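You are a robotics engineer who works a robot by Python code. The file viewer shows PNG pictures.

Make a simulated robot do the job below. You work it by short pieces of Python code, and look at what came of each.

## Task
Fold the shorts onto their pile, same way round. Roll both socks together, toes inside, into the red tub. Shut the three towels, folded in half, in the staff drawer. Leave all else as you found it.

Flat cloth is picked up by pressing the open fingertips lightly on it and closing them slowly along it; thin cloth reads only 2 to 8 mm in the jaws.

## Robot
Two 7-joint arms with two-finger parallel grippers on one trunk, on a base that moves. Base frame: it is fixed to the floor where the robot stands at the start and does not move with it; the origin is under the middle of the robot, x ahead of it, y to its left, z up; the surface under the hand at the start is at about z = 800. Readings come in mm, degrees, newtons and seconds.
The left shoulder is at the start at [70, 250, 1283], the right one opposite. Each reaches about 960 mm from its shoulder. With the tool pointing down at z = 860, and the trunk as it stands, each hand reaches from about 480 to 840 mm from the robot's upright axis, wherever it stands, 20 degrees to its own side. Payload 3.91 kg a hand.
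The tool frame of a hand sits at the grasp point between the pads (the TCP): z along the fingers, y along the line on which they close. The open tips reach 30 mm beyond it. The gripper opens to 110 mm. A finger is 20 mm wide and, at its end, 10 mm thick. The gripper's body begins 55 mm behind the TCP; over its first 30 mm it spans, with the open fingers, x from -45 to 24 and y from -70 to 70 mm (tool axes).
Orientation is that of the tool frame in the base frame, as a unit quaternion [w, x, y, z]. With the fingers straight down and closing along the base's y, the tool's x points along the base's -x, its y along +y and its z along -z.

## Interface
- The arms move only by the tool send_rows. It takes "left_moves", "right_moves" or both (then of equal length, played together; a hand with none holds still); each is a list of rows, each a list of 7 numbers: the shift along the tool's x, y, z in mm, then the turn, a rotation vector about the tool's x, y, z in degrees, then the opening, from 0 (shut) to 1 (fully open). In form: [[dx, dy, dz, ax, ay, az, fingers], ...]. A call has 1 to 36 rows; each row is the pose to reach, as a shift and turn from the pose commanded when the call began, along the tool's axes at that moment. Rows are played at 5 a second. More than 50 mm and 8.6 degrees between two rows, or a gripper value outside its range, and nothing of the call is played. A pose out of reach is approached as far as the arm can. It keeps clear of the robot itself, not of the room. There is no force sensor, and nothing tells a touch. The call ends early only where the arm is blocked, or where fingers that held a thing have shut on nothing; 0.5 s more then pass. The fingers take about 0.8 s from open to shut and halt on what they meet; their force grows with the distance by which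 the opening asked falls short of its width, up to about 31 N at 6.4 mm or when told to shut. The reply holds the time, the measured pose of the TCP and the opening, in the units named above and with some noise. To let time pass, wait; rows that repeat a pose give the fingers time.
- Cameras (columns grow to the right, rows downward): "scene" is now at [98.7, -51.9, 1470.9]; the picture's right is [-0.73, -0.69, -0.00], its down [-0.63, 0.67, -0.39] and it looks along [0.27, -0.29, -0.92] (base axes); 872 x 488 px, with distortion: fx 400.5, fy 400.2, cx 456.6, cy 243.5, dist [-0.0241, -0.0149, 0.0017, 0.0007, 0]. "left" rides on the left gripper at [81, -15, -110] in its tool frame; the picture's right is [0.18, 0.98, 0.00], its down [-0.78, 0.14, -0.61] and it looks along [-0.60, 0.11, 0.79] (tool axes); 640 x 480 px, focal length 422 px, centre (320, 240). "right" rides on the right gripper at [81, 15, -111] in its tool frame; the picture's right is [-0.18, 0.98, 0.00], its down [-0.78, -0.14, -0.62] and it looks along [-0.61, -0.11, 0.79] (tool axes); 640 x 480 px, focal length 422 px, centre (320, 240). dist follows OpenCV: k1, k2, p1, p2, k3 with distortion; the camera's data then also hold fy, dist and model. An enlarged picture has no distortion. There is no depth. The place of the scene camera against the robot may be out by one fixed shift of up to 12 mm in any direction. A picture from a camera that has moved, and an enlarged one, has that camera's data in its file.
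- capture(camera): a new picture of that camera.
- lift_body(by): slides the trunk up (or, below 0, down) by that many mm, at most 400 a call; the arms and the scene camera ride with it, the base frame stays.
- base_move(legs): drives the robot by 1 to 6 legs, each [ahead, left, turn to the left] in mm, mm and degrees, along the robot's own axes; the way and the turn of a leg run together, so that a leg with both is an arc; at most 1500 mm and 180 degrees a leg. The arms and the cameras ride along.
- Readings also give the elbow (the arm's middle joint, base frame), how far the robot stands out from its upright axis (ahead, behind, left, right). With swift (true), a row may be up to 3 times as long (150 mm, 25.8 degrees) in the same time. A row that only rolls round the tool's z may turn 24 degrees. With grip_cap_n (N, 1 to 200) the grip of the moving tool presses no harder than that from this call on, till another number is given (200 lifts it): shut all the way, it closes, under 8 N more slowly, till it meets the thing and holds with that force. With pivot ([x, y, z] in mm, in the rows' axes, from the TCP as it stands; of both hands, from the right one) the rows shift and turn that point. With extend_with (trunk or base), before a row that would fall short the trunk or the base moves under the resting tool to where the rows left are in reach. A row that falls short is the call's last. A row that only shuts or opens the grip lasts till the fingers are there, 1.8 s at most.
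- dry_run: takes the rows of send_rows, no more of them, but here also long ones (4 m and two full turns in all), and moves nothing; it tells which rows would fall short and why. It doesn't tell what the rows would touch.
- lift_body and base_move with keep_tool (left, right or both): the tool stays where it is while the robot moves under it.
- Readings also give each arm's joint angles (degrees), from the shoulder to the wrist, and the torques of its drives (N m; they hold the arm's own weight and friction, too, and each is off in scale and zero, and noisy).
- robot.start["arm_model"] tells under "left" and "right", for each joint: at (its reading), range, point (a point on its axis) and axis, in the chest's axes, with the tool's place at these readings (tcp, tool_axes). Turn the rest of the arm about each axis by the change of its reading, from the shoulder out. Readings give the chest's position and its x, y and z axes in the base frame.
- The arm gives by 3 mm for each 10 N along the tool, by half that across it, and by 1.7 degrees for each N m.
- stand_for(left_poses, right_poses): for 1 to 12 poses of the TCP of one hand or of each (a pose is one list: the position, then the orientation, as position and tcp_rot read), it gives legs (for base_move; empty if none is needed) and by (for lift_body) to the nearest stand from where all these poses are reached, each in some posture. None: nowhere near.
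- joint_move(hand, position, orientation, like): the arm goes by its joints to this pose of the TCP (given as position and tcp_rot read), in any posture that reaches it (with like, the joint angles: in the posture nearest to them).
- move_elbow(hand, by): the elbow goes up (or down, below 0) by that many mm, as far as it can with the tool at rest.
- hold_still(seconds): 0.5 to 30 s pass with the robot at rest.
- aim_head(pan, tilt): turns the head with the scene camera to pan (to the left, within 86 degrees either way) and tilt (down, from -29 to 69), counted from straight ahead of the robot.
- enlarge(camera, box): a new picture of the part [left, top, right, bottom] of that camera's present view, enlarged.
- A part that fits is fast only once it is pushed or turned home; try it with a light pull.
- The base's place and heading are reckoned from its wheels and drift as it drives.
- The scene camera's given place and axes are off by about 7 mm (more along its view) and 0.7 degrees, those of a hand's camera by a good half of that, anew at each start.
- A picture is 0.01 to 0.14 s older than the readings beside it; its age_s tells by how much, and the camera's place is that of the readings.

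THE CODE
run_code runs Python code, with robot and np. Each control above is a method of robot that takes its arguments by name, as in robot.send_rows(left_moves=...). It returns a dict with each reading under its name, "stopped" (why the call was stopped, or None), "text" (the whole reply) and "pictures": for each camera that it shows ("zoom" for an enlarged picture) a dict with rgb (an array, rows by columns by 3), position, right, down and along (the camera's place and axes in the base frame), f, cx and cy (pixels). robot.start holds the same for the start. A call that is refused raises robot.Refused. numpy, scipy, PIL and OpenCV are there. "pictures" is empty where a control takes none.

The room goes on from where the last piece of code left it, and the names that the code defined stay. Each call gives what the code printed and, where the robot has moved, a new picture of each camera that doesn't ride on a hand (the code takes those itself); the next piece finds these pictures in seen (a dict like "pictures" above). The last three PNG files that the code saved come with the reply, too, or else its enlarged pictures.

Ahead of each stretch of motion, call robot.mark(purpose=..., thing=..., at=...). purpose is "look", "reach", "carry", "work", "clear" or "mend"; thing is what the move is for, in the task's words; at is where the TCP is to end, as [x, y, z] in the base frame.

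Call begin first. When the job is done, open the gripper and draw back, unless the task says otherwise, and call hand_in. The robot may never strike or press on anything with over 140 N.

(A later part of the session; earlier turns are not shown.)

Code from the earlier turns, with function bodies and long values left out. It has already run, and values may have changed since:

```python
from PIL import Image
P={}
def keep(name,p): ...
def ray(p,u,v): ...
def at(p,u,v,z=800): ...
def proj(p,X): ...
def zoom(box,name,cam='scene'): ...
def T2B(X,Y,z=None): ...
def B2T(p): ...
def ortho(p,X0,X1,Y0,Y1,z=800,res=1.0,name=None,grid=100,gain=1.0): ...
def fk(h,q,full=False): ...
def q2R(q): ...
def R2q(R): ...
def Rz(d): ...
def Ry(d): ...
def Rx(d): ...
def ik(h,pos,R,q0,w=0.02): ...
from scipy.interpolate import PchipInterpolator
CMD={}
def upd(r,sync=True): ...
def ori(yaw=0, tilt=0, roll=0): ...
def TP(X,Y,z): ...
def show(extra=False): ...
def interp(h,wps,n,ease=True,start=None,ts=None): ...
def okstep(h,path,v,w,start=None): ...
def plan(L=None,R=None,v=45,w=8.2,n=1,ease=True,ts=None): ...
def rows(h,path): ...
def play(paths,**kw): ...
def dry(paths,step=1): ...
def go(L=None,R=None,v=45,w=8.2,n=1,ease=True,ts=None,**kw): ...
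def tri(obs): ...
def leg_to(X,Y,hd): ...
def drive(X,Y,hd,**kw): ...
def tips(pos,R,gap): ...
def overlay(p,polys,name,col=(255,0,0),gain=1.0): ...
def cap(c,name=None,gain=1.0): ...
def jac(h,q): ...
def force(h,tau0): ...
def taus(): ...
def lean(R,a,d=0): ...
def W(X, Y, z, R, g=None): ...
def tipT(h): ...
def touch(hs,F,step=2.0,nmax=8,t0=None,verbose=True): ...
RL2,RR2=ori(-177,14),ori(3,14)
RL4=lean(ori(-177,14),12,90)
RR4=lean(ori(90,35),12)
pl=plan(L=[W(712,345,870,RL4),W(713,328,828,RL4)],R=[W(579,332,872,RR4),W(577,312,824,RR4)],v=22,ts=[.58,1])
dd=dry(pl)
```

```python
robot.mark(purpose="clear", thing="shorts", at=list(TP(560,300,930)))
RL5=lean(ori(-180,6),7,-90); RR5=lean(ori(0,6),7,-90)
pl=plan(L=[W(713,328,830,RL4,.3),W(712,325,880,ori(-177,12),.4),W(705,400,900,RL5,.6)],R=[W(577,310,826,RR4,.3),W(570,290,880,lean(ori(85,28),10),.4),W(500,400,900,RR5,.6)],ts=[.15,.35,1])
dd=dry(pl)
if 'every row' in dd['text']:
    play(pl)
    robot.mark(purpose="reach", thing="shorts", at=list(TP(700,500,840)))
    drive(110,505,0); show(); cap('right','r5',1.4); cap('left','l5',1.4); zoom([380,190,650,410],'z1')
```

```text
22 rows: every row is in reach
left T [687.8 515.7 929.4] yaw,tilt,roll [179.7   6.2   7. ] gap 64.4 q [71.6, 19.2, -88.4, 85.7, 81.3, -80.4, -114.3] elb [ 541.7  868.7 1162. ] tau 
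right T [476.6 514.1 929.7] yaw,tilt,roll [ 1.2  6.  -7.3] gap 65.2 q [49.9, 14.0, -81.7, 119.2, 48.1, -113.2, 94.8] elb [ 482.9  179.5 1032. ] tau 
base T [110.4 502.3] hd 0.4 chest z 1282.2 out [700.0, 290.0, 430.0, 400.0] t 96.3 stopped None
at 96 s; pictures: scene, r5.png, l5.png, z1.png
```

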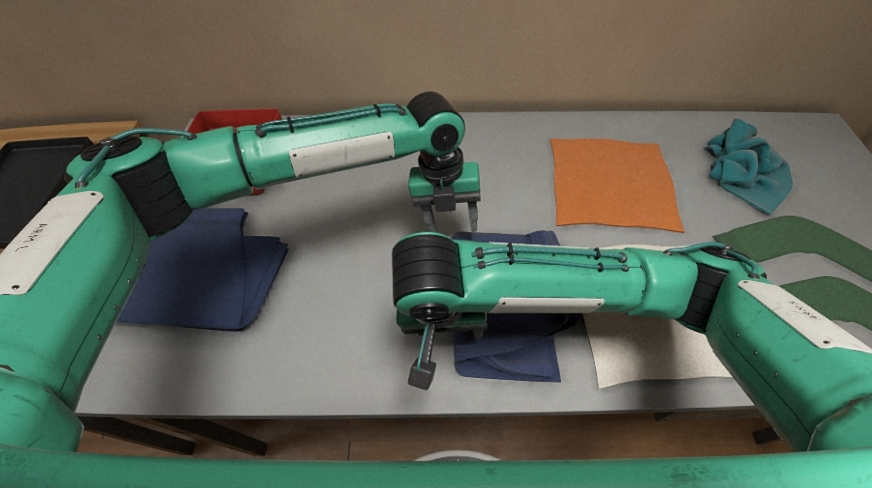

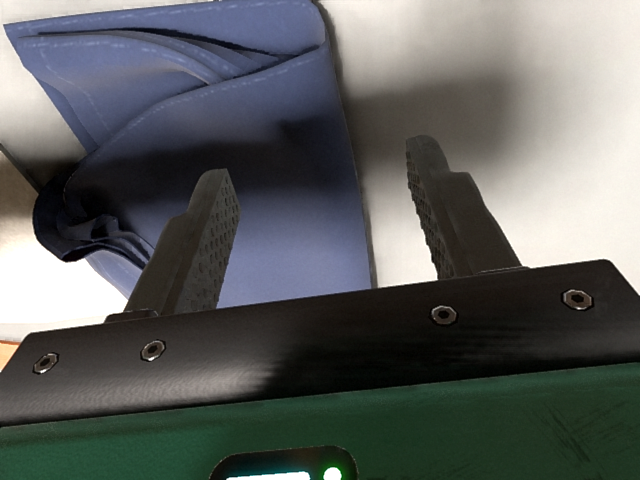

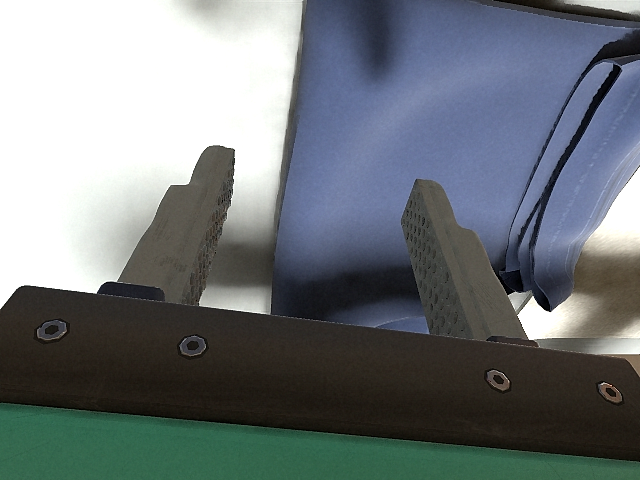

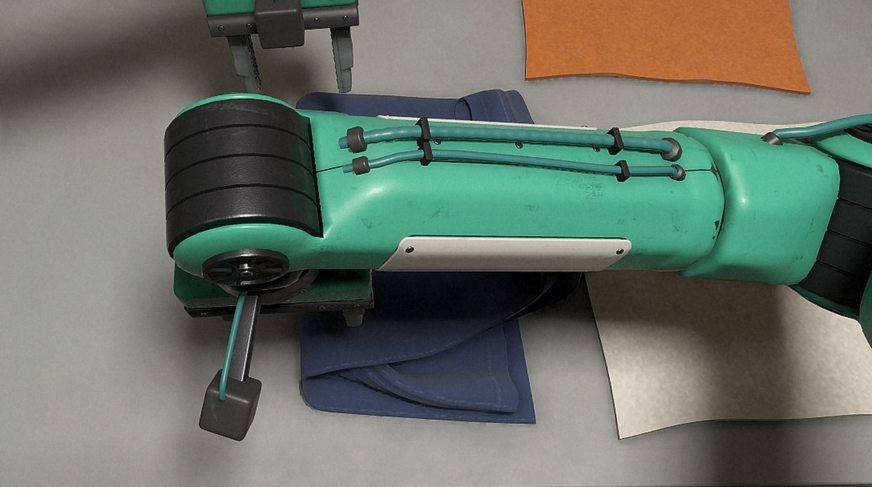

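```python
print('R',[B2T(at(P['r5'],*uv,808)) for uv in[(322,20),(330,50),(345,120),(360,200),(370,285),(235,80),(5,26)]])
print('L',[B2T(at(P['l5'],*uv,812)) for uv in[(307,0),(297,110),(280,210),(272,310),(480,3),(560,14)]])
ortho(P['r5'],400,750,250,600,z=808,res=.5,name='o1',grid=50,gain=1.5)
ortho(P['l5'],450,800,250,600,z=812,res=.5,name='o2',grid=50,gain=1.2)
```

```text
R [array([453.7, 508.4, 808. ]), array([468.6, 510.2, 808. ]), array([509.3, 513. , 808. ]), array([570.4, 515.7, 808. ]), array([662.7, 514.9, 808. ]), array([478. , 455.1, 808. ]), array([433.3, 338.1, 808. ])]
L [array([724.4, 515.8, 812. ]), array([670.1, 512.5, 812. ]), array([597.6, 513.3, 812. ]), array([486.3, 507. , 812. ]), array([736.3, 433.3, 812. ]), array([738.2, 390. , 812. ])]
at 96 s; pictures: o1.png, o2.png
```

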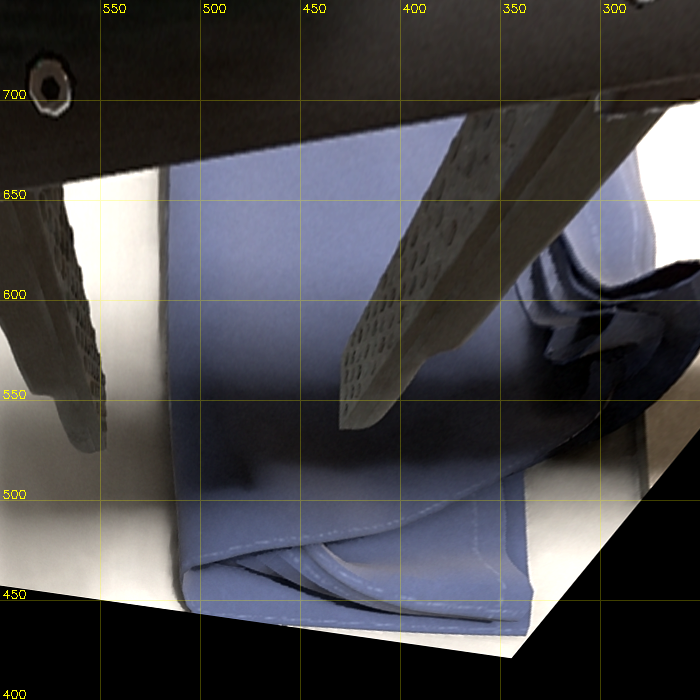

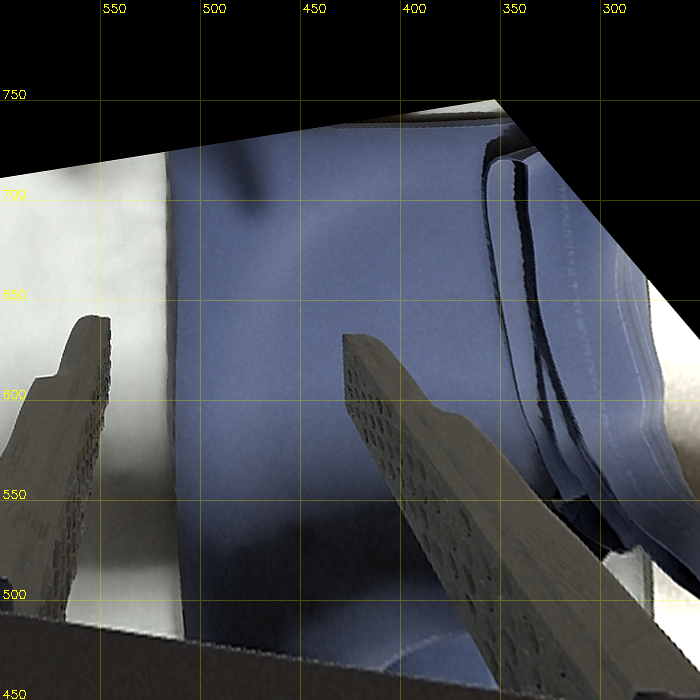

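```python
RR5=lean(ori(0,8),7,-90)
pl=plan(L=[W(700,499,850,RL5,.6),W(700,497,815,RL5,.6)],R=[W(510,499,845,RR5,.6),W(510,497,808,RR5,.6)],v=25)
dd=dry(pl)
if 'every row' in dd['text']:
    play(pl)
    t0=touch(['left','right'],{'left':7,'right':7},step=2.0)
    robot.mark(purpose="work", thing="shorts", at=list(TP(700,474,840)))
    dy=T2B(0,-24,0)
    go(L=[(CMD['left'][0]+dy,None,0)],R=[(CMD['right'][0]+dy,None,0)],n=11,ease=False)
    show()
    cap('left','l5',1.6);cap('right','r5',1.6)
```

```text
5 rows: every row is in reach
left 842.6 843.1 [-0.2  0.3  1. ]
right 835.5 836.1 [-0.7 -0.5  2.9]
left 840.6 841.1 [-0.3  0.4  1.1]
right 833.5 834.9 [-0.6 -1.1  4.2]
left 838.6 838.7 [0.2 0.  1.8]
right 831.5 834.4 [-0.  -1.5  7.1]
left 836.6 837.9 [-0.8  1.1  8. ]
left T [702.7 477.4 841.9] yaw,tilt,roll [179.3   6.1   7.2] gap 14.4 q [65.3, 10.7, -90.3, 70.9, 77.3, -74.5, -120.1] elb [ 537.7  811.  1117.1] tau 
right T [507.2 478.8 836.3] yaw,tilt,roll [ 1.   8.3 -6.8] gap 11.2 q [52.2, 21.2, -93.3, 112.0, 42.8, -95.2, 92.3] elb [ 480.5  130.6 1048.8] tau 
base T [110.5 502.2] hd 0.4 chest z 1282.5 out [710.0, 290.0, 380.0, 440.0] t 103.1 stopped None
at 103 s; pictures: scene, l5.png, r5.png
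```

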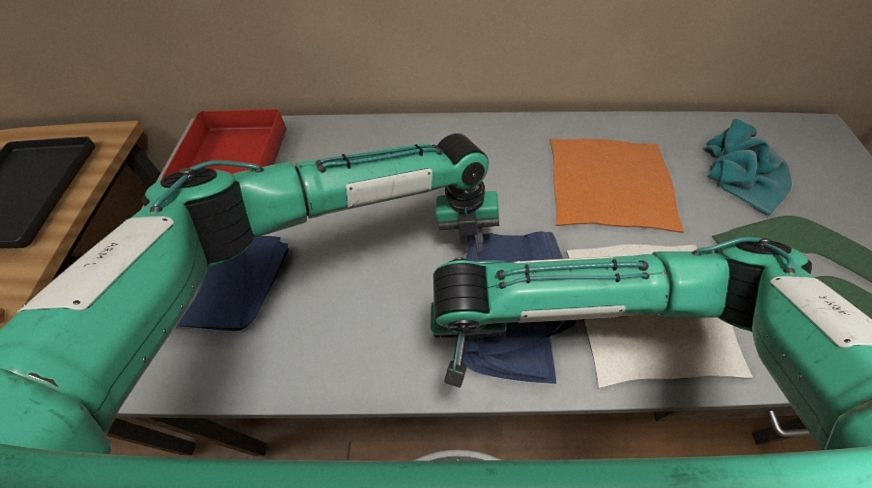

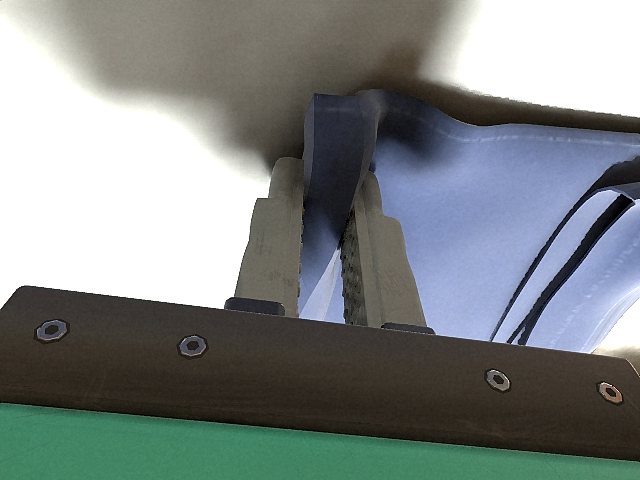

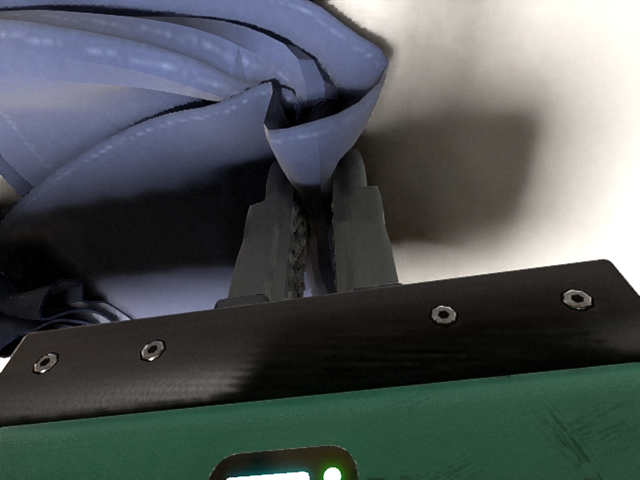

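```python
def pair(X,Y,z,a,ln,half=95):
    c,s=np.cos(np.radians(a)),np.sin(np.radians(a))
    RLx=lean(ori(-180+a,6),ln,-90+a); RRx=lean(ori(a,7),ln,-90+a)
    return W(X+half*c,Y+half*s,z+4,RLx),W(X-half*c,Y-half*s,z-2,RRx)
wp=[pair(606,474,900,0,7),pair(615,470,1020,15,10),pair(620,490,1110,55,18),pair(620,510,1130,90,25)]
pl=plan(L=[w[0] for w in wp],R=[w[1] for w in wp],v=35,w=6,ts=[.2,.45,.75,1])
dd=dry(pl)
```

```text
30 rows: every row is in reach
at 103 s; pictures: scene
```

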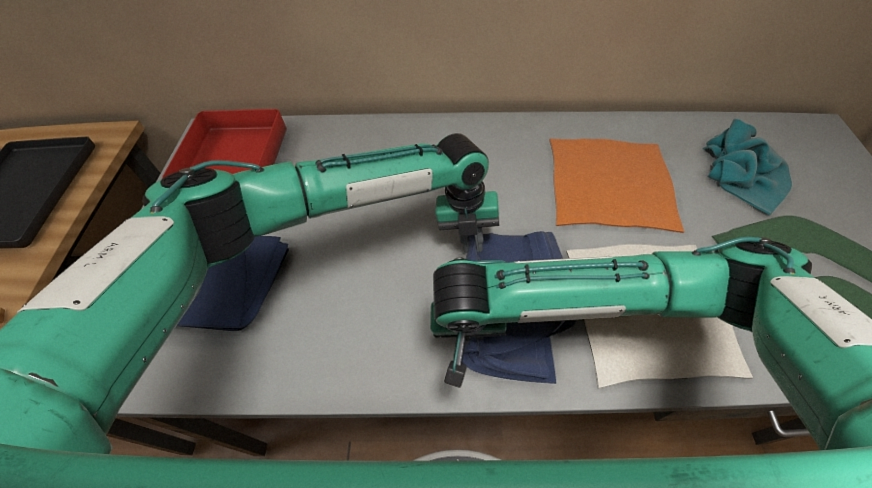

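```python
def ppath(fn,params,n,ts=None,ease=True):
    params=np.array(params,float); t=np.linspace(0,1,len(params)) if ts is None else np.r_[0,ts]
    u=np.arange(1,n+1)/n
    if ease: u=0.5*u+0.5*(1-np.cos(np.pi*u))/2
    return [fn(*p) for p in PchipInterpolator(t,params)(np.clip(u,0,1))]
def both(seq,gl=0,gr=0):
    return {'left':[(a[0][0],a[0][1],gl if a[0][2] is None else a[0][2]) for a in seq],'right':[(a[1][0],a[1][1],gr if a[1][2] is None else a[1][2]) for a in seq]}
pl=both(ppath(pair,[(605,474,808,0,7),(606,474,900,0,7),(615,470,1020,15,10),(620,490,1110,55,18),(620,510,1130,90,25)],24,ts=[.2,.45,.75,1]))
print([okstep(h,pl[h],50,8.6) for h in pl])
robot.mark(purpose="carry", thing="shorts", at=list(TP(560,1140,860)))
play(pl); show(); cap('left','l5',1.6);cap('right','r5',1.6)
```

```text
[True, True]
left T [ 606.4  606.7 1160.9] yaw,tilt,roll [-93.1   5.6  25.4] gap 11.5 q [84.6, 38.5, -74.9, 128.9, 68.7, -94.2, -5.5] elb [ 500.7  990.  1257. ] tau 
right T [ 606.6  412.  1155.3] yaw,tilt,roll [ 93.5   6.9 -25.4] gap 9.7 q [95.2, 39.5, -87.5, 129.0, 71.4, -84.0, -1.0] elb [ 502.1   17.  1313. ] tau 
base T [110.5 502.2] hd 0.4 chest z 1282.2 out [530.0, 290.0, 560.0, 560.0] t 108.4 stopped None
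at 109 s; pictures: scene, l5.png, r5.png
```

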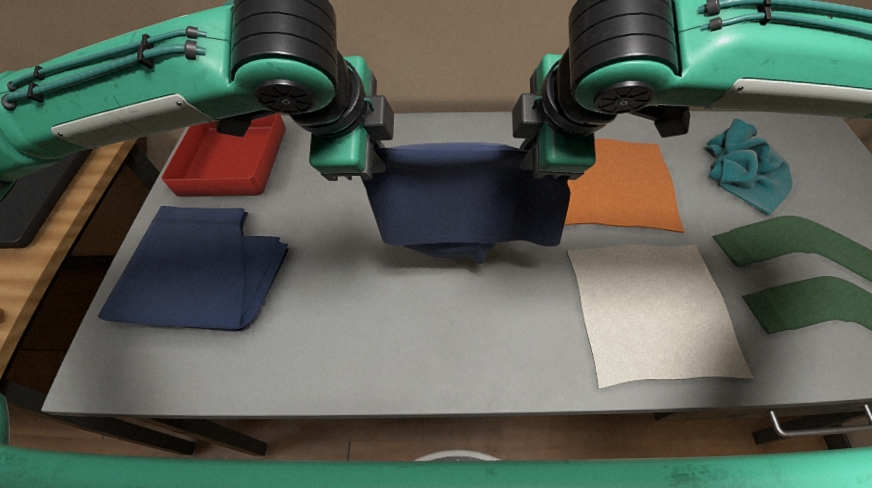

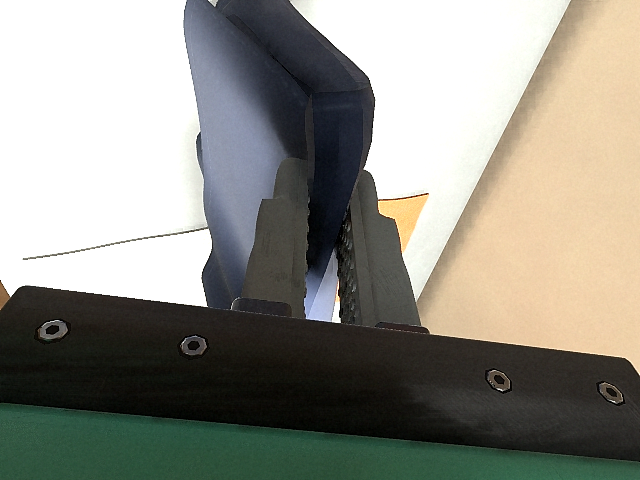

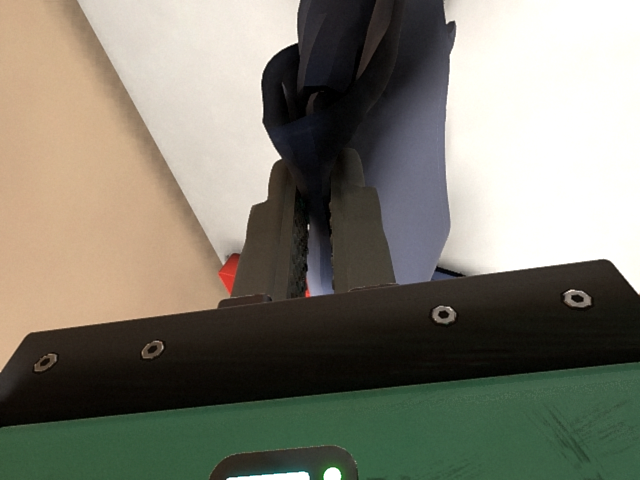

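```python
P['s9']=seen['scene']
def gam(z,n,g=.55): Image.fromarray((255*(z['rgb']/255.)**g).astype(np.uint8)).save(n+'.png')
gam(zoom([350,130,590,280],'z1'),'z1')
gam(zoom([200,0,480,210],'z2','right'),'z2',.4)
gam(zoom([90,195,300,340],'z3'),'z3',.7)
```

```text
at 110 s; pictures: z1.png, z2.png, z3.png
```

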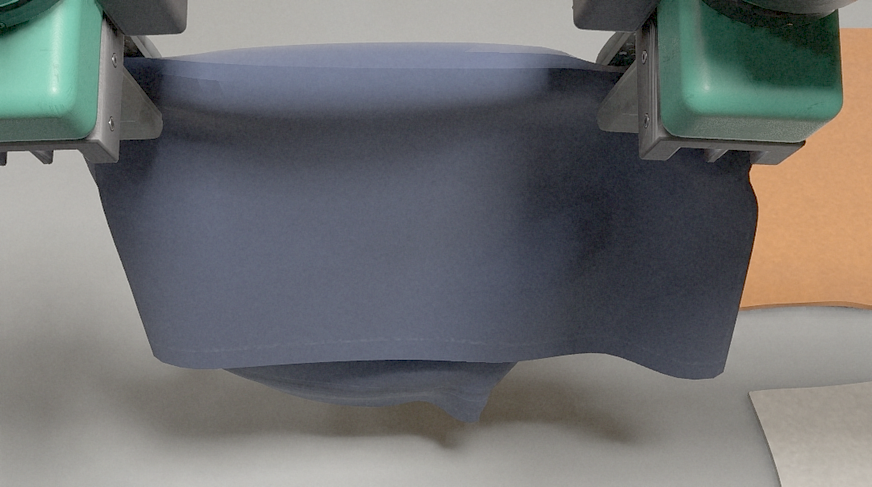

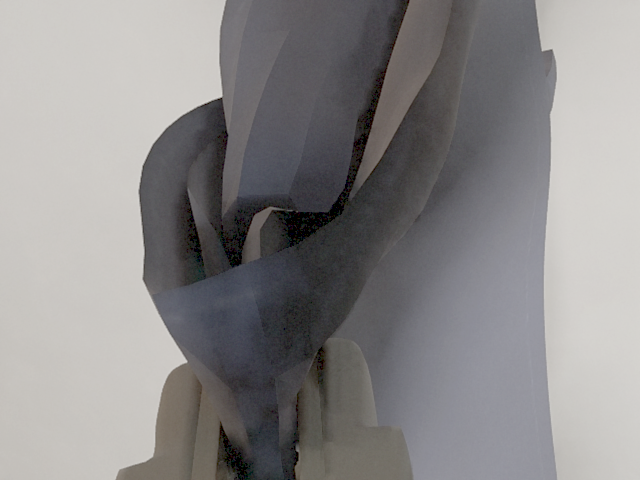

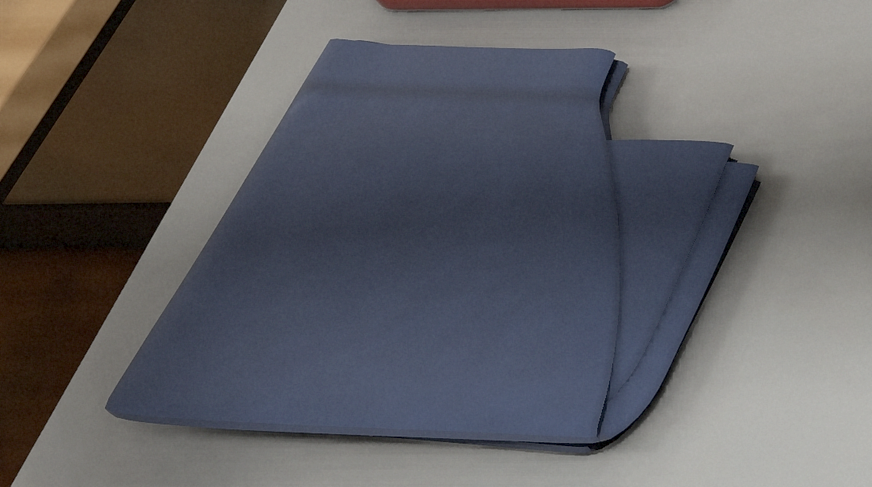

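```python
def atX(p,u,v,X):
    d=B2T(ray(p,u,v)); o=B2T(p['position']); return o+d*(X-o[0])/d[0]
for X in(600,620,640): print(X,atX(P['z1'],470,420,X),atX(P['z1'],330,404,X),atX(P['z1'],157,357,X),atX(P['z1'],722,374,X))
print('legs',B2T(at(P['s9'],190,452,0)),B2T(at(P['s9'],268,453,0)),B2T(at(P['s8'],320,457,0)))
for n,o in dict(wR=[(P['z3'],615,52),(P['z_pile2'],700,278)],wL=[(P['z3'],331,40),(P['z_pile2'],543,79)],fL=[(P['z3'],106,406),(P['z_pile2'],103,68)],hem=[(P['z3'],732,145),(P['z_pile2'],664,406)]).items():
    x,e=tri(o); print(n,B2T(x),e)
drive(100,985,0); show()
```

```text
600 [600.  466.8 933.6] [600. 537. 948.] [600.  617.  987.9] [600.  348.2 975.4]
620 [620.  464.7 902.2] [620.  538.9 917.4] [620.  623.4 959.6] [620.  339.3 946.4]
640 [640.  462.5 870.8] [640.  540.7 886.8] [640.  629.8 931.3] [640.  330.4 917.3]
legs [ 418.  1407.7    0. ] [ 422.4 1137.7    0. ] [ 437.3 1154.     0. ]
wR [764.4 936.7 863.9] [1.2, 1.2]
wL [ 770.5 1110.1  871. ] [4.1, 4.1]
fL [ 520.4 1117.9  873.3] [0.6, 0.6]
hem [697.5 849.1 857.7] [0.7, 0.7]
left T [ 599.3 1092.8 1160.8] yaw,tilt,roll [-93.    5.7  25.1] gap 11.5 q [84.5, 38.5, -74.9, 128.7, 68.8, -94.2, -5.3] elb [ 493.3 1477.3 1256.9] tau 
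right T [ 598.7  897.9 1155.4] yaw,tilt,roll [ 93.2   7.  -25.4] gap 9.7 q [95.3, 39.5, -87.5, 129.0, 71.5, -84.2, -0.9] elb [ 492.3  504.4 1313.1] tau 
base T [ 98.3 995.3] hd 0.3 chest z 1282.2 out [530.0, 290.0, 560.0, 560.0] t 112.8 stopped None
at 113 s; pictures: scene
```

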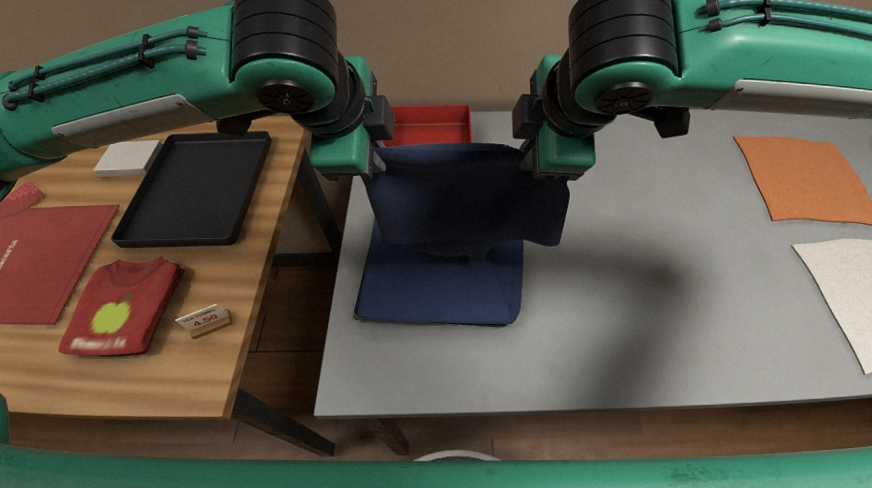

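```python
P['s10']=seen['scene']
gam(zoom([300,215,560,425],'z4'),'z4',.5)
```

```text
at 114 s; pictures: z4.png
```

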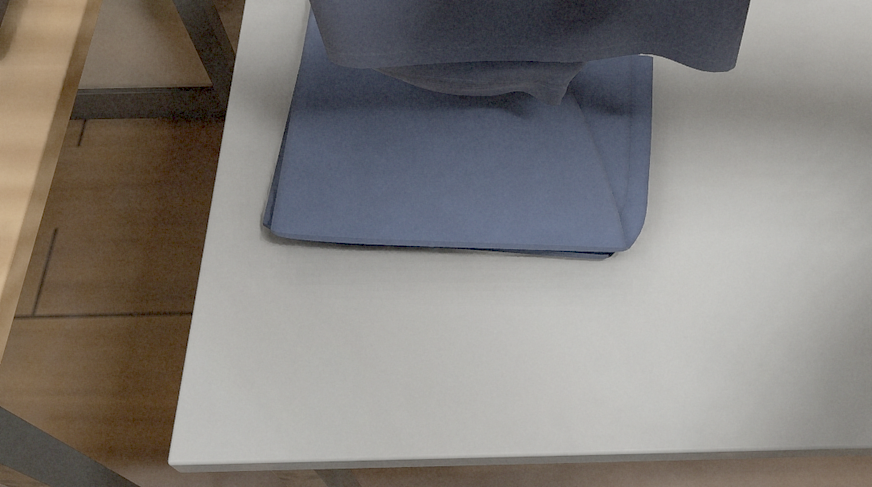

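```python
for n,o in dict(tab=[(P['s9'],41.5,410),(P['z4'],169,463)],fL=[(P['z3'],106,406),(P['z4'],271,228)],fR=[(P['z3'],598,436),(P['z4'],626,247)],bot=[(P['z3'],590,455),(P['z4'],604,260)]).items():
    x,e=tri(o); print(n,B2T(x),e,[B2T(at(*a,800)) for a in o])
for z in(830,845):
    print(z,[B2T(at(P['z4'],*uv,z)) for uv in[(271,228),(285,237),(626,250),(652,60),(309,15)]],[B2T(at(P['z3'],*uv,z)) for uv in[(106,406),(598,441),(615,52),(331,40),(732,145)]])
print('tub',B2T(at(P['z3'],390,11,800)),B2T(at(P['z3'],660,9,800)))
```

```text
tab [ 380.3 1226.5  787.5] [0.7, 0.7] [array([ 377.2, 1213.5,  800. ]), array([ 378.5, 1222.4,  800. ])]
fL [ 545.6 1170.9  820.6] [1.2, 1.2] [array([ 553.5, 1191. ,  800. ]), array([ 556.4, 1176.6,  800. ])]
fR [530.4 893.9 818.9] [1.7, 1.7] [array([536.5, 904.5, 800. ]), array([540.5, 891.1, 800. ])]
bot [529.3 908.8 795.1] [2.0, 2.0] [array([525.2, 905.4, 800. ]), array([529.5, 909.3, 800. ])]
830 [array([ 542.6, 1168.5,  830. ]), array([ 535.1, 1156.7,  830. ]), array([524.9, 895.7, 830. ]), array([701.8, 859.4, 830. ]), array([ 750.9, 1164. ,  830. ])] [array([ 540.2, 1161. ,  830. ]), array([521.1, 886.1, 830. ]), array([791.1, 960.4, 830. ]), array([ 800.6, 1151.1,  830. ]), array([716.5, 864.4, 830. ])]
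845 [array([ 535.7, 1164.5,  845. ]), array([ 528.4, 1153. ,  845. ]), array([518.4, 897.9, 845. ]), array([691.2, 862.4, 845. ]), array([ 739.2, 1160. ,  845. ])] [array([ 533.5, 1146. ,  845. ]), array([514.8, 877.4, 845. ]), array([778.7, 950. , 845. ]), array([ 788. , 1136.3,  845. ]), array([705.8, 856.2, 845. ])]
tub [ 852.5 1150.7  800. ] [855.2 961.7 800. ]
at 114 s; pictures: none, as the robot has not moved
```

```python
m0=(tipT('left')+tipT('right'))/2; print(m0)
s1=ppath(pair,[(m0[0],m0[1],1130,90,25),(760,1028,1128,88,25),(835,1032,1105,88,25)],9,ts=[.6,1])
s2=ppath(pair,[(835,1032,1105,88,25),(806,1032,1050,88,26),(725,1033,964,88,32),(642,1033,892,88,40),(596,1033,864,88,44),(572,1033,854,88,45)],18,ts=[.17,.47,.75,.9,1])
pl=both(s1+[s1[-1]]*0+s2); print([okstep(h,pl[h],50,8.6) for h in pl]); dd=dry(pl)
if 'every row' in dd['text']:
    play(both(s1)); cap('left','l5',1.3)
    play(both(s2)); show(); cap('right','r5',1.4); gam(zoom([310,170,590,370],'z1'),'z1',.7)
```

```text
[ 611.6  995.7 1131.1]
[True, True]
27 rows: every row is in reach
left T [ 555.3 1131.1  879.5] yaw,tilt,roll [-96.2   4.4  45.3] gap 11.5 q [46.5, 46.2, -94.0, 127.8, -2.0, -74.1, 1.8] elb [ 379.4 1517.5 1080. ] tau 
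right T [548.  936.6 874.7] yaw,tilt,roll [ 93.3   4.8 -45.1] gap 9.7 q [62.3, 28.6, -112.3, 123.2, 3.8, -85.5, 20.9] elb [ 488.   568.8 1107. ] tau 
base T [ 98.3 995.2] hd 0.3 chest z 1281.3 out [480.0, 290.0, 600.0, 500.0] t 120.5 stopped None
at 121 s; pictures: scene, l5.png, r5.png, z1.png
```

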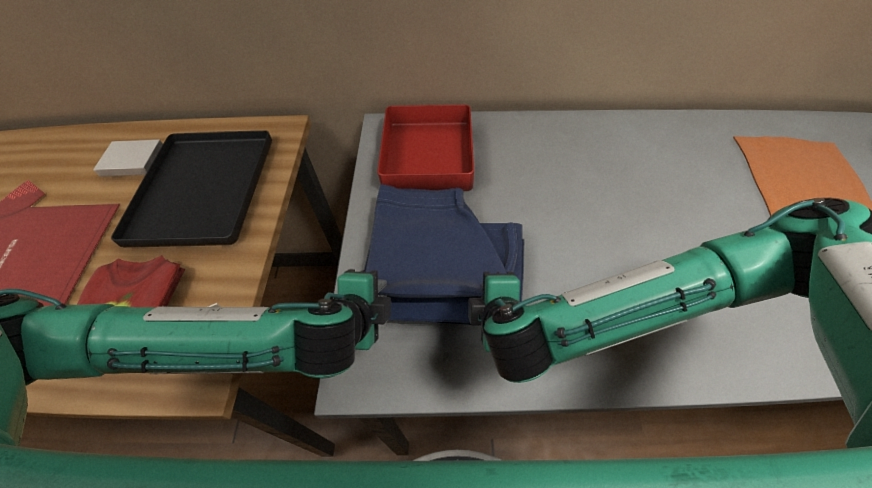

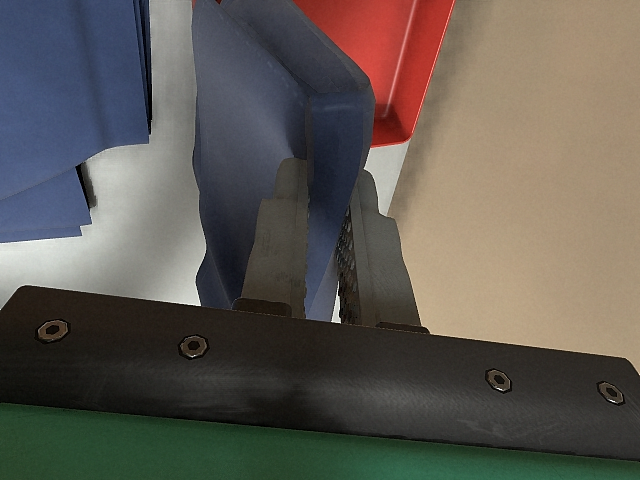

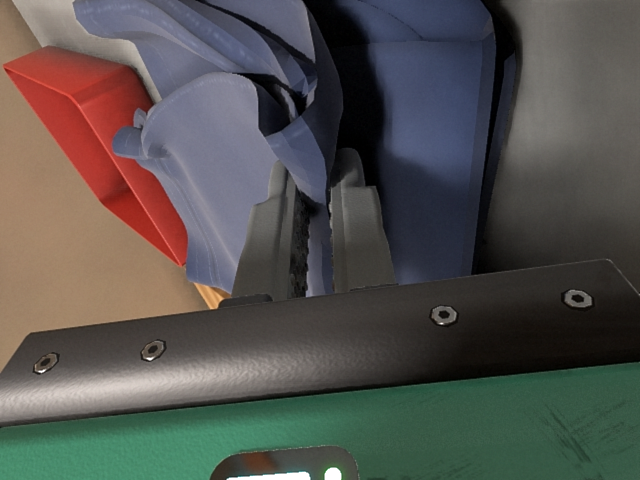

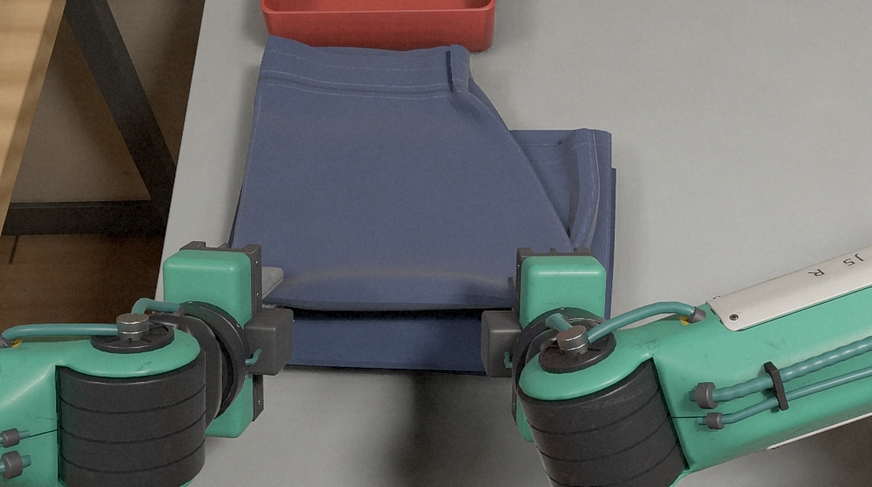

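```python
print([B2T(at(P['z1'],*uv,840)) for uv in[(270,37),(465,47),(610,131)]],[B2T(at(P['z1'],*uv,868)) for uv in[(390,310)]],[B2T(at(P['z1'],*uv,830)) for uv in[(390,368)]])
s3=ppath(pair,[(572,1033,854,88,45),(550,1033,851,88,47)],4)
pl=both(s3); dd=dry(pl)
if 'every row' in dd['text']:
    play(pl); show(); cap('right','r5',1.4); cap('left','l5',1.4); gam(zoom([310,170,590,370],'z1'),'z1',.7)
```

```text
[array([ 842.9, 1158.4,  840. ]), array([831.2, 982.7, 840. ]), array([736.7, 861.7, 840. ])] [array([ 554.9, 1037.7,  868. ])] [array([ 527.6, 1038.6,  830. ])]
4 rows: every row is in reach
left T [ 533.  1131.3  876.5] yaw,tilt,roll [-96.4   4.3  47.2] gap 11.5 q [43.7, 46.6, -95.2, 129.8, -7.6, -75.7, 3.1] elb [ 367.7 1520.8 1071. ] tau 
right T [525.7 936.9 870.4] yaw,tilt,roll [ 93.5   4.8 -47.3] gap 9.7 q [59.9, 28.0, -114.1, 124.8, -1.5, -89.0, 22.4] elb [ 481.5  571.9 1093. ] tau 
base T [ 98.3 995.2] hd 0.3 chest z 1281.3 out [460.0, 290.0, 600.0, 500.0] t 122.1 stopped None
at 122 s; pictures: scene, r5.png, l5.png, z1.png
```

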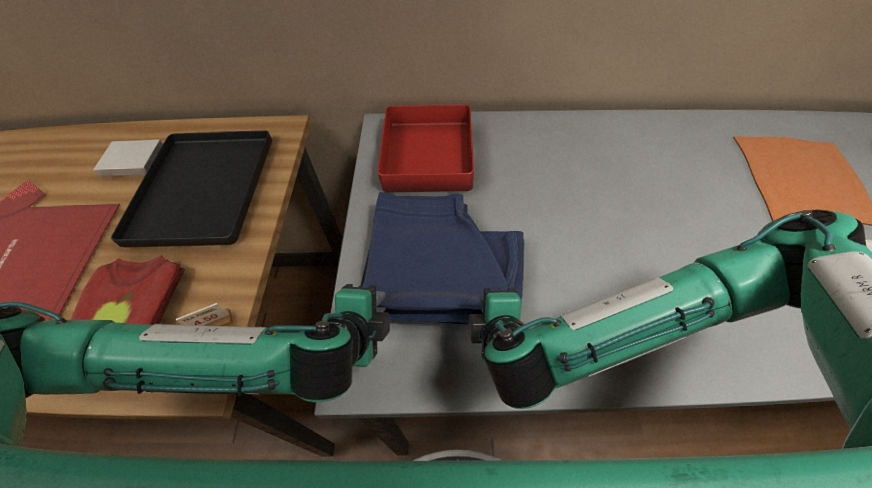

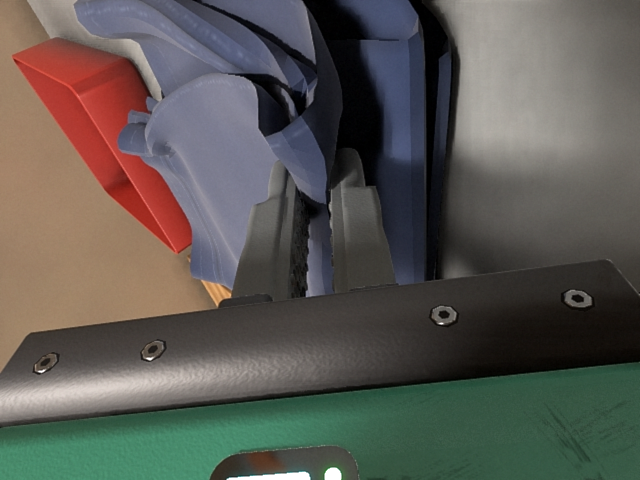

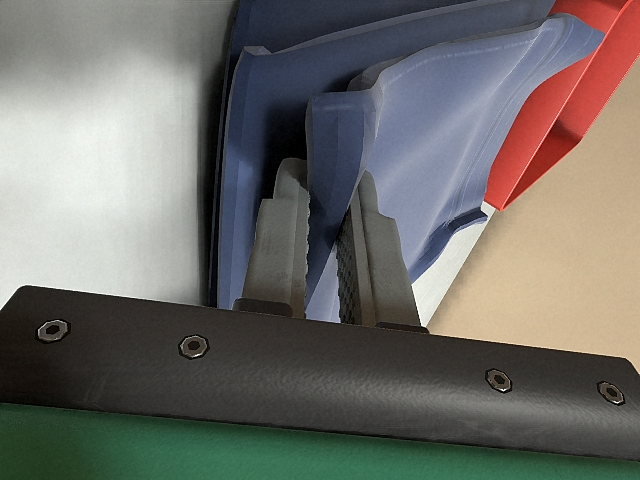

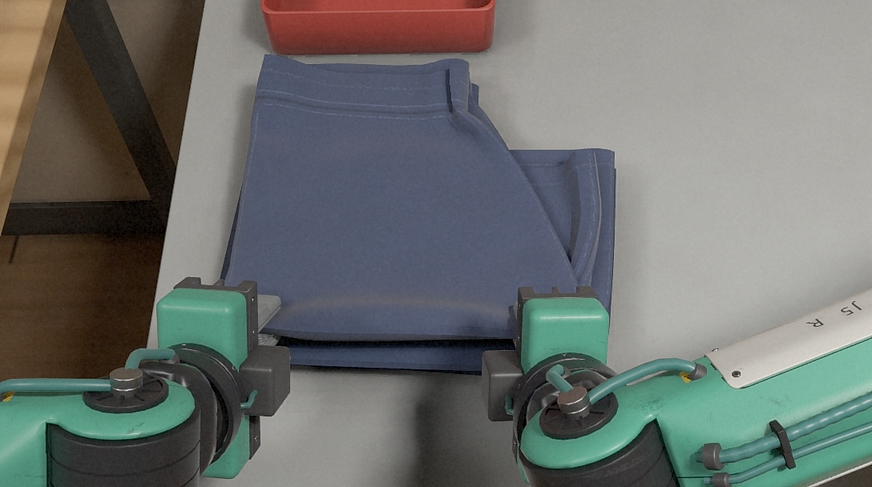

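```python
robot.mark(purpose="clear", thing="shorts", at=list(TP(500,1033,960)))
def pairg(X,Y,z,a,ln,g,half=95):
    l,r=pair(X,Y,z,a,ln,half); return (l[0],l[1],g),(r[0],r[1],g)
s4=ppath(pairg,[(550,1033,851,88,47,0,95),(548,1033,854,88,47,.3,95),(508,1033,862,88,40,.34,95),(490,1025,900,88,25,.45,120),(510,1000,950,88,10,.5,190)],14,ts=[.25,.5,.72,1],ease=False)
pl=both(s4); print([okstep(h,pl[h],50,8.6) for h in pl]); dd=dry(pl)
if 'every row' in dd['text']:
    play(pl); show(); gam(zoom([310,170,590,370],'z1'),'z1',.7); cap('right','r5',1.4); cap('left','l5',1.4)
```

```text
[True, True]
14 rows: every row is in reach
left T [ 511.7 1194.   982.9] yaw,tilt,roll [-93.1   6.   10.4] gap 53.3 q [61.4, 57.8, -80.4, 136.1, 60.4, -81.9, -15.3] elb [ 372.4 1571.6 1175. ] tau 
right T [497.6 807.5 976.9] yaw,tilt,roll [ 89.4   7.  -10.1] gap 52.9 q [74.9, 56.0, -97.9, 138.0, 59.0, -75.2, -2.6] elb [ 404.  423. 1217.] tau 
base T [ 98.2 995.1] hd 0.2 chest z 1281.5 out [460.0, 290.0, 650.0, 640.0] t 126.2 stopped None
at 126 s; pictures: scene, z1.png, r5.png, l5.png
```

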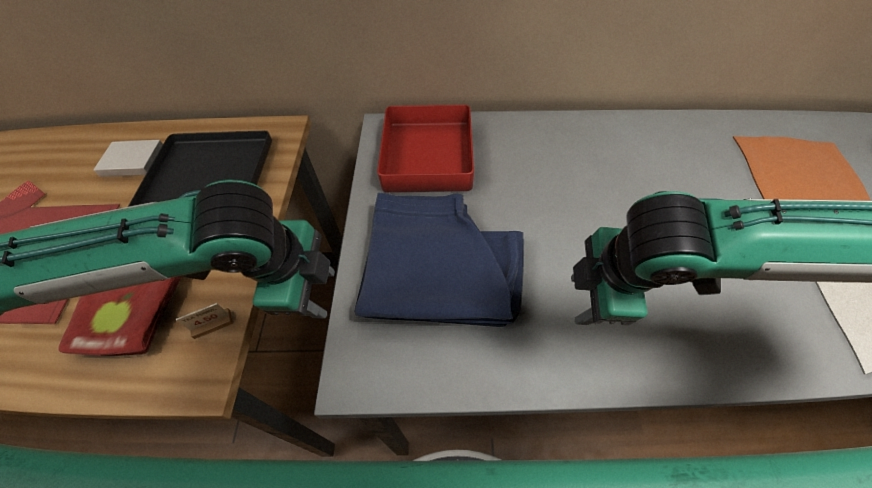

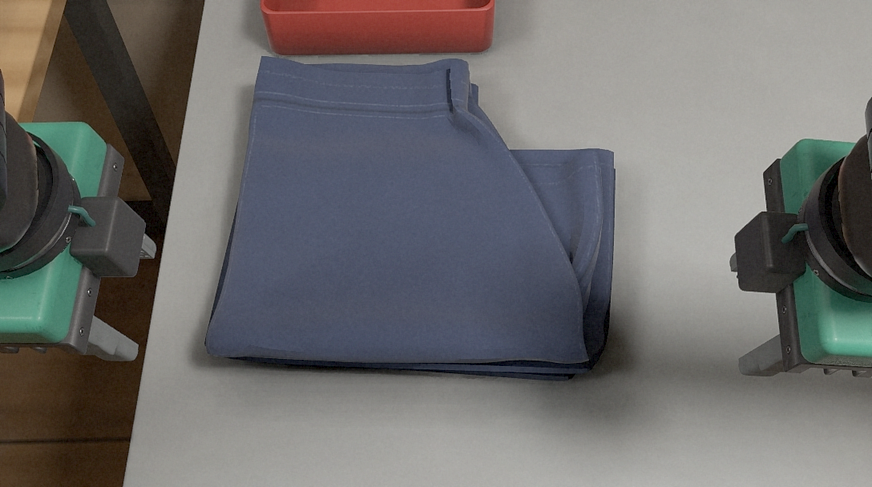

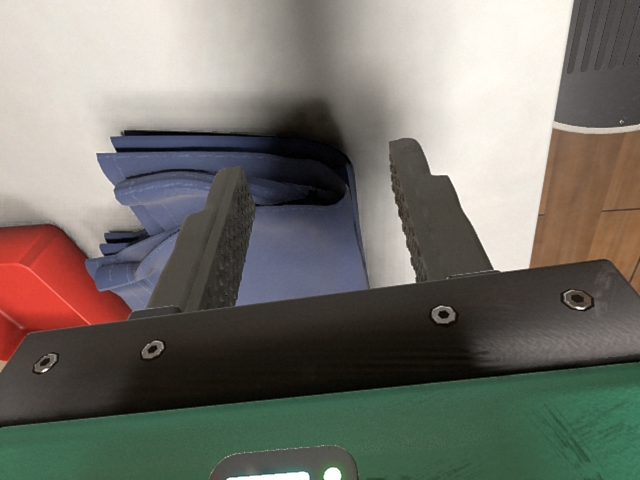

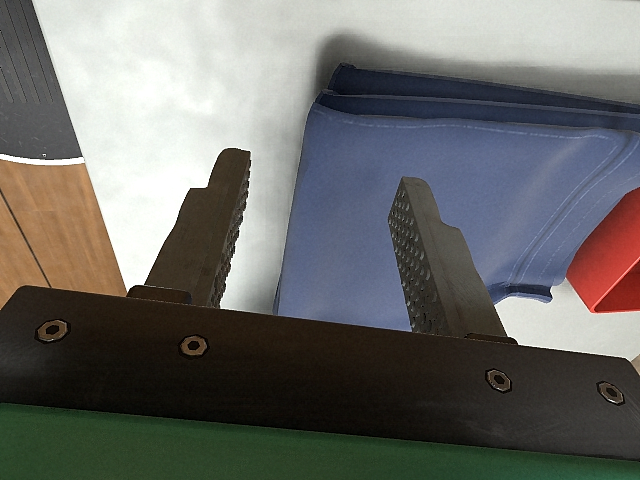

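```python
p=P['s2']
for uv in[(375,10),(385,150),(398,295)]:
    print([atX(p,*uv,X) for X in(1170,1200,1250)])
print('tabBR',B2T(at(p,350,268)))
print('s1',[atX(P['s1'],*uv,1200) for uv in[(870,228),(838,268)]])
ortho(P['s4'],300,1200,-700,350,z=803,res=1,name='o1',grid=50,gain=1.2)
ortho(P['z_toe'],380,700,-560,-150,z=803,res=.5,name='o2',grid=50,gain=1.6)
```

```text
[array([1170. , -782. , 1540.9]), array([1200. , -802.8, 1541.2]), array([1250. , -837.4, 1541.8])]
[array([1170. , -775.7, 1151.3]), array([1200. , -796.3, 1140.4]), array([1250. , -830.6, 1122.3])]
[array([1170. , -775.9,  577.4]), array([1200. , -796.4,  550.1]), array([1250. , -830.7,  504.4])]
tabBR [1153.1 -585.2  800. ]
s1 [array([1200. , -755.1,  754.1]), array([1200. , -774.7,  588.6])]
at 126 s; pictures: o1.png, o2.png
```

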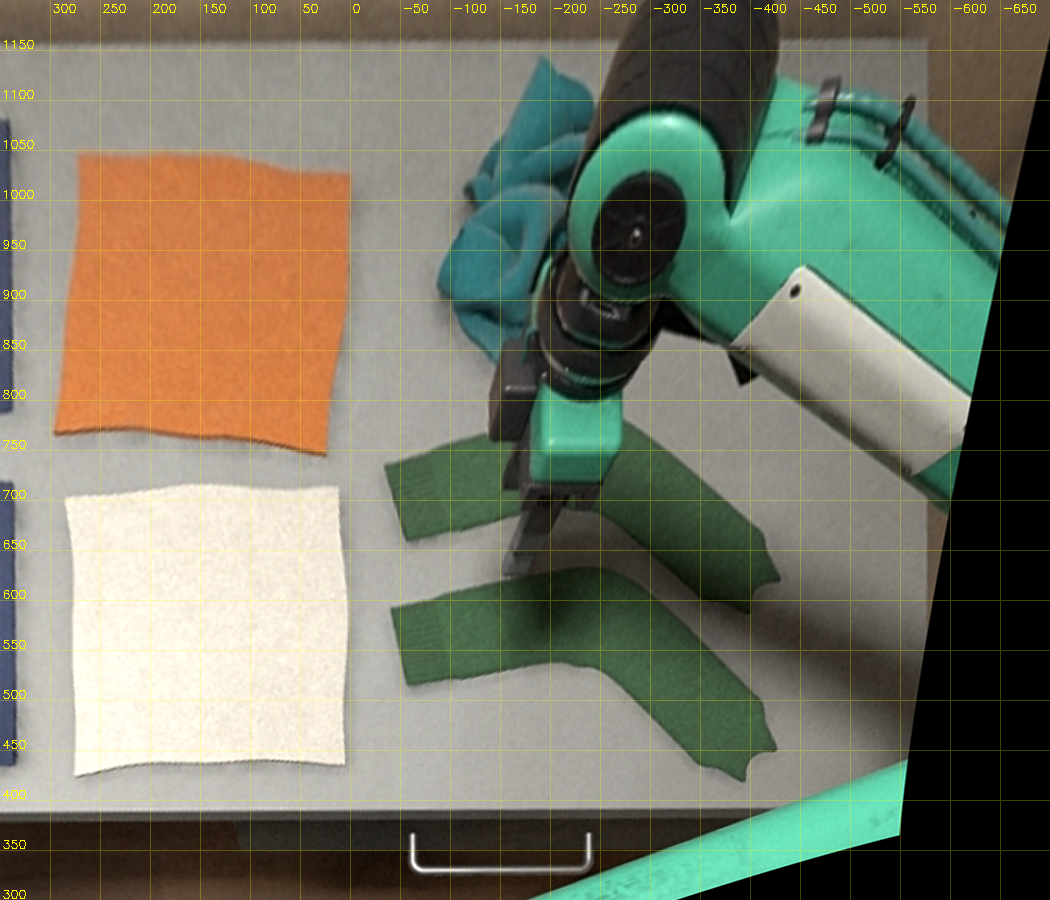

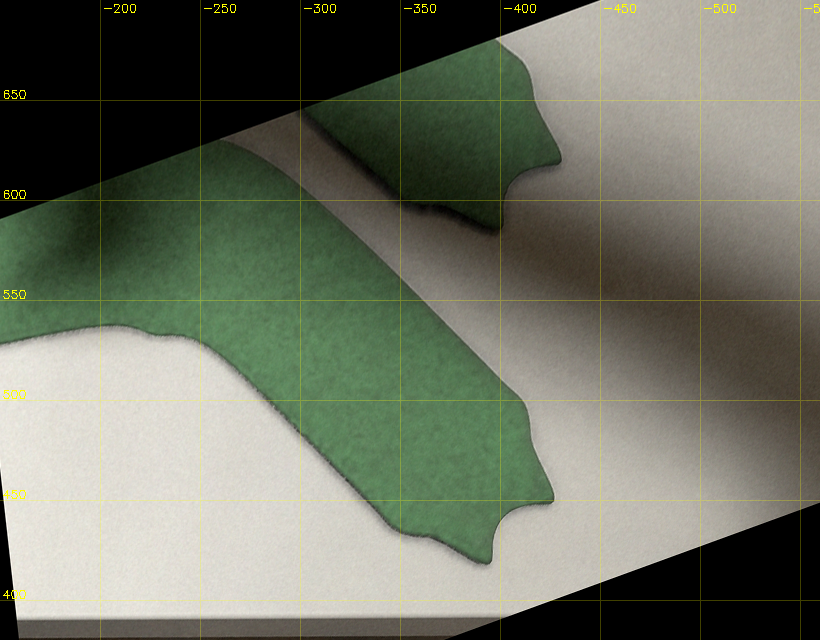

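```python
robot.mark(purpose="reach", thing="socks", at=list(TP(630,-388,900)))
drive(30,0,-10); show()
gam(zoom([440,200,780,410],'z1'),'z1',.8)
```

```text
left T [472.6 122.  983. ] yaw,tilt,roll [-102.7    5.8   10.3] gap 53.3 q [61.4, 57.8, -80.4, 136.1, 60.4, -81.9, -15.3] elb [ 396.8  518.6 1175. ] tau 
right T [ 394.1 -257.   976.2] yaw,tilt,roll [ 79.7   6.9 -10.2] gap 52.9 q [74.9, 55.9, -97.9, 138.0, 59.0, -75.4, -2.6] elb [ 237.9 -618.9 1217. ] tau 
base T [31.9 -7. ] hd -9.7 chest z 1281.4 out [460.0, 290.0, 650.0, 640.0] t 131.2 stopped None
at 131 s; pictures: scene, z1.png
```

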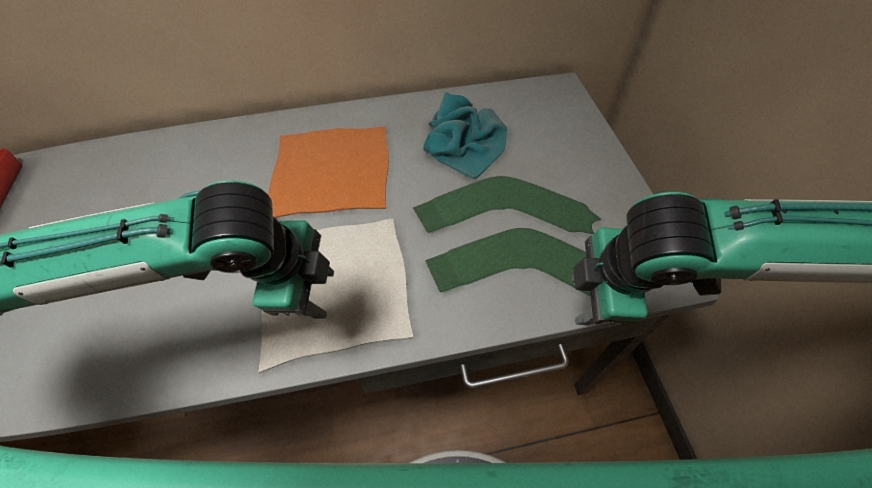

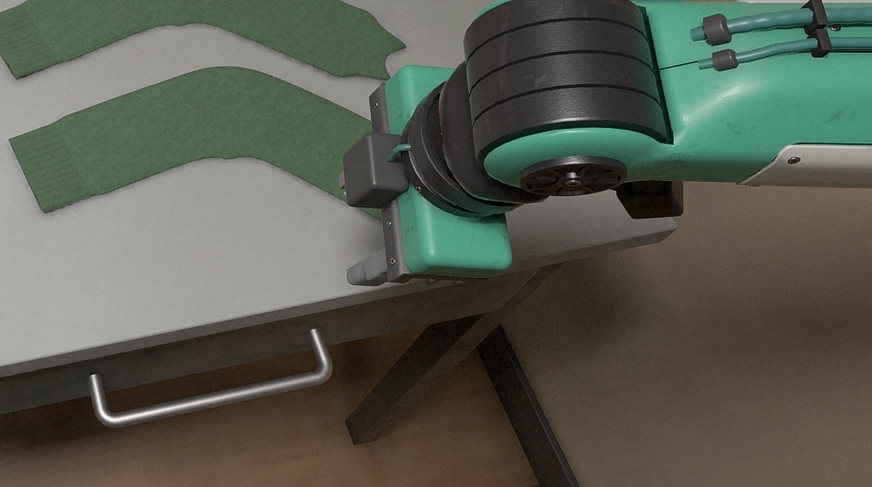

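```python
P['s11']=seen['scene']
print('wall',[B2T(at(P['s11'],*uv,0)) for uv in[(634,356),(683,457)]])
z=zoom([400,160,620,300],'z1')
ortho(z,400,850,-480,20,z=803,res=.5,name='o1',grid=50,gain=1.4)
ortho(P['s11'],300,1200,-700,350,z=803,res=1,name='o2',grid=50,gain=1.2)
cap('right','r5',1.3)
```

```text
wall [array([ 563.5, -778. ,    0. ]), array([ 207.6, -802. ,    0. ])]
at 131 s; pictures: o1.png, o2.png, r5.png
```

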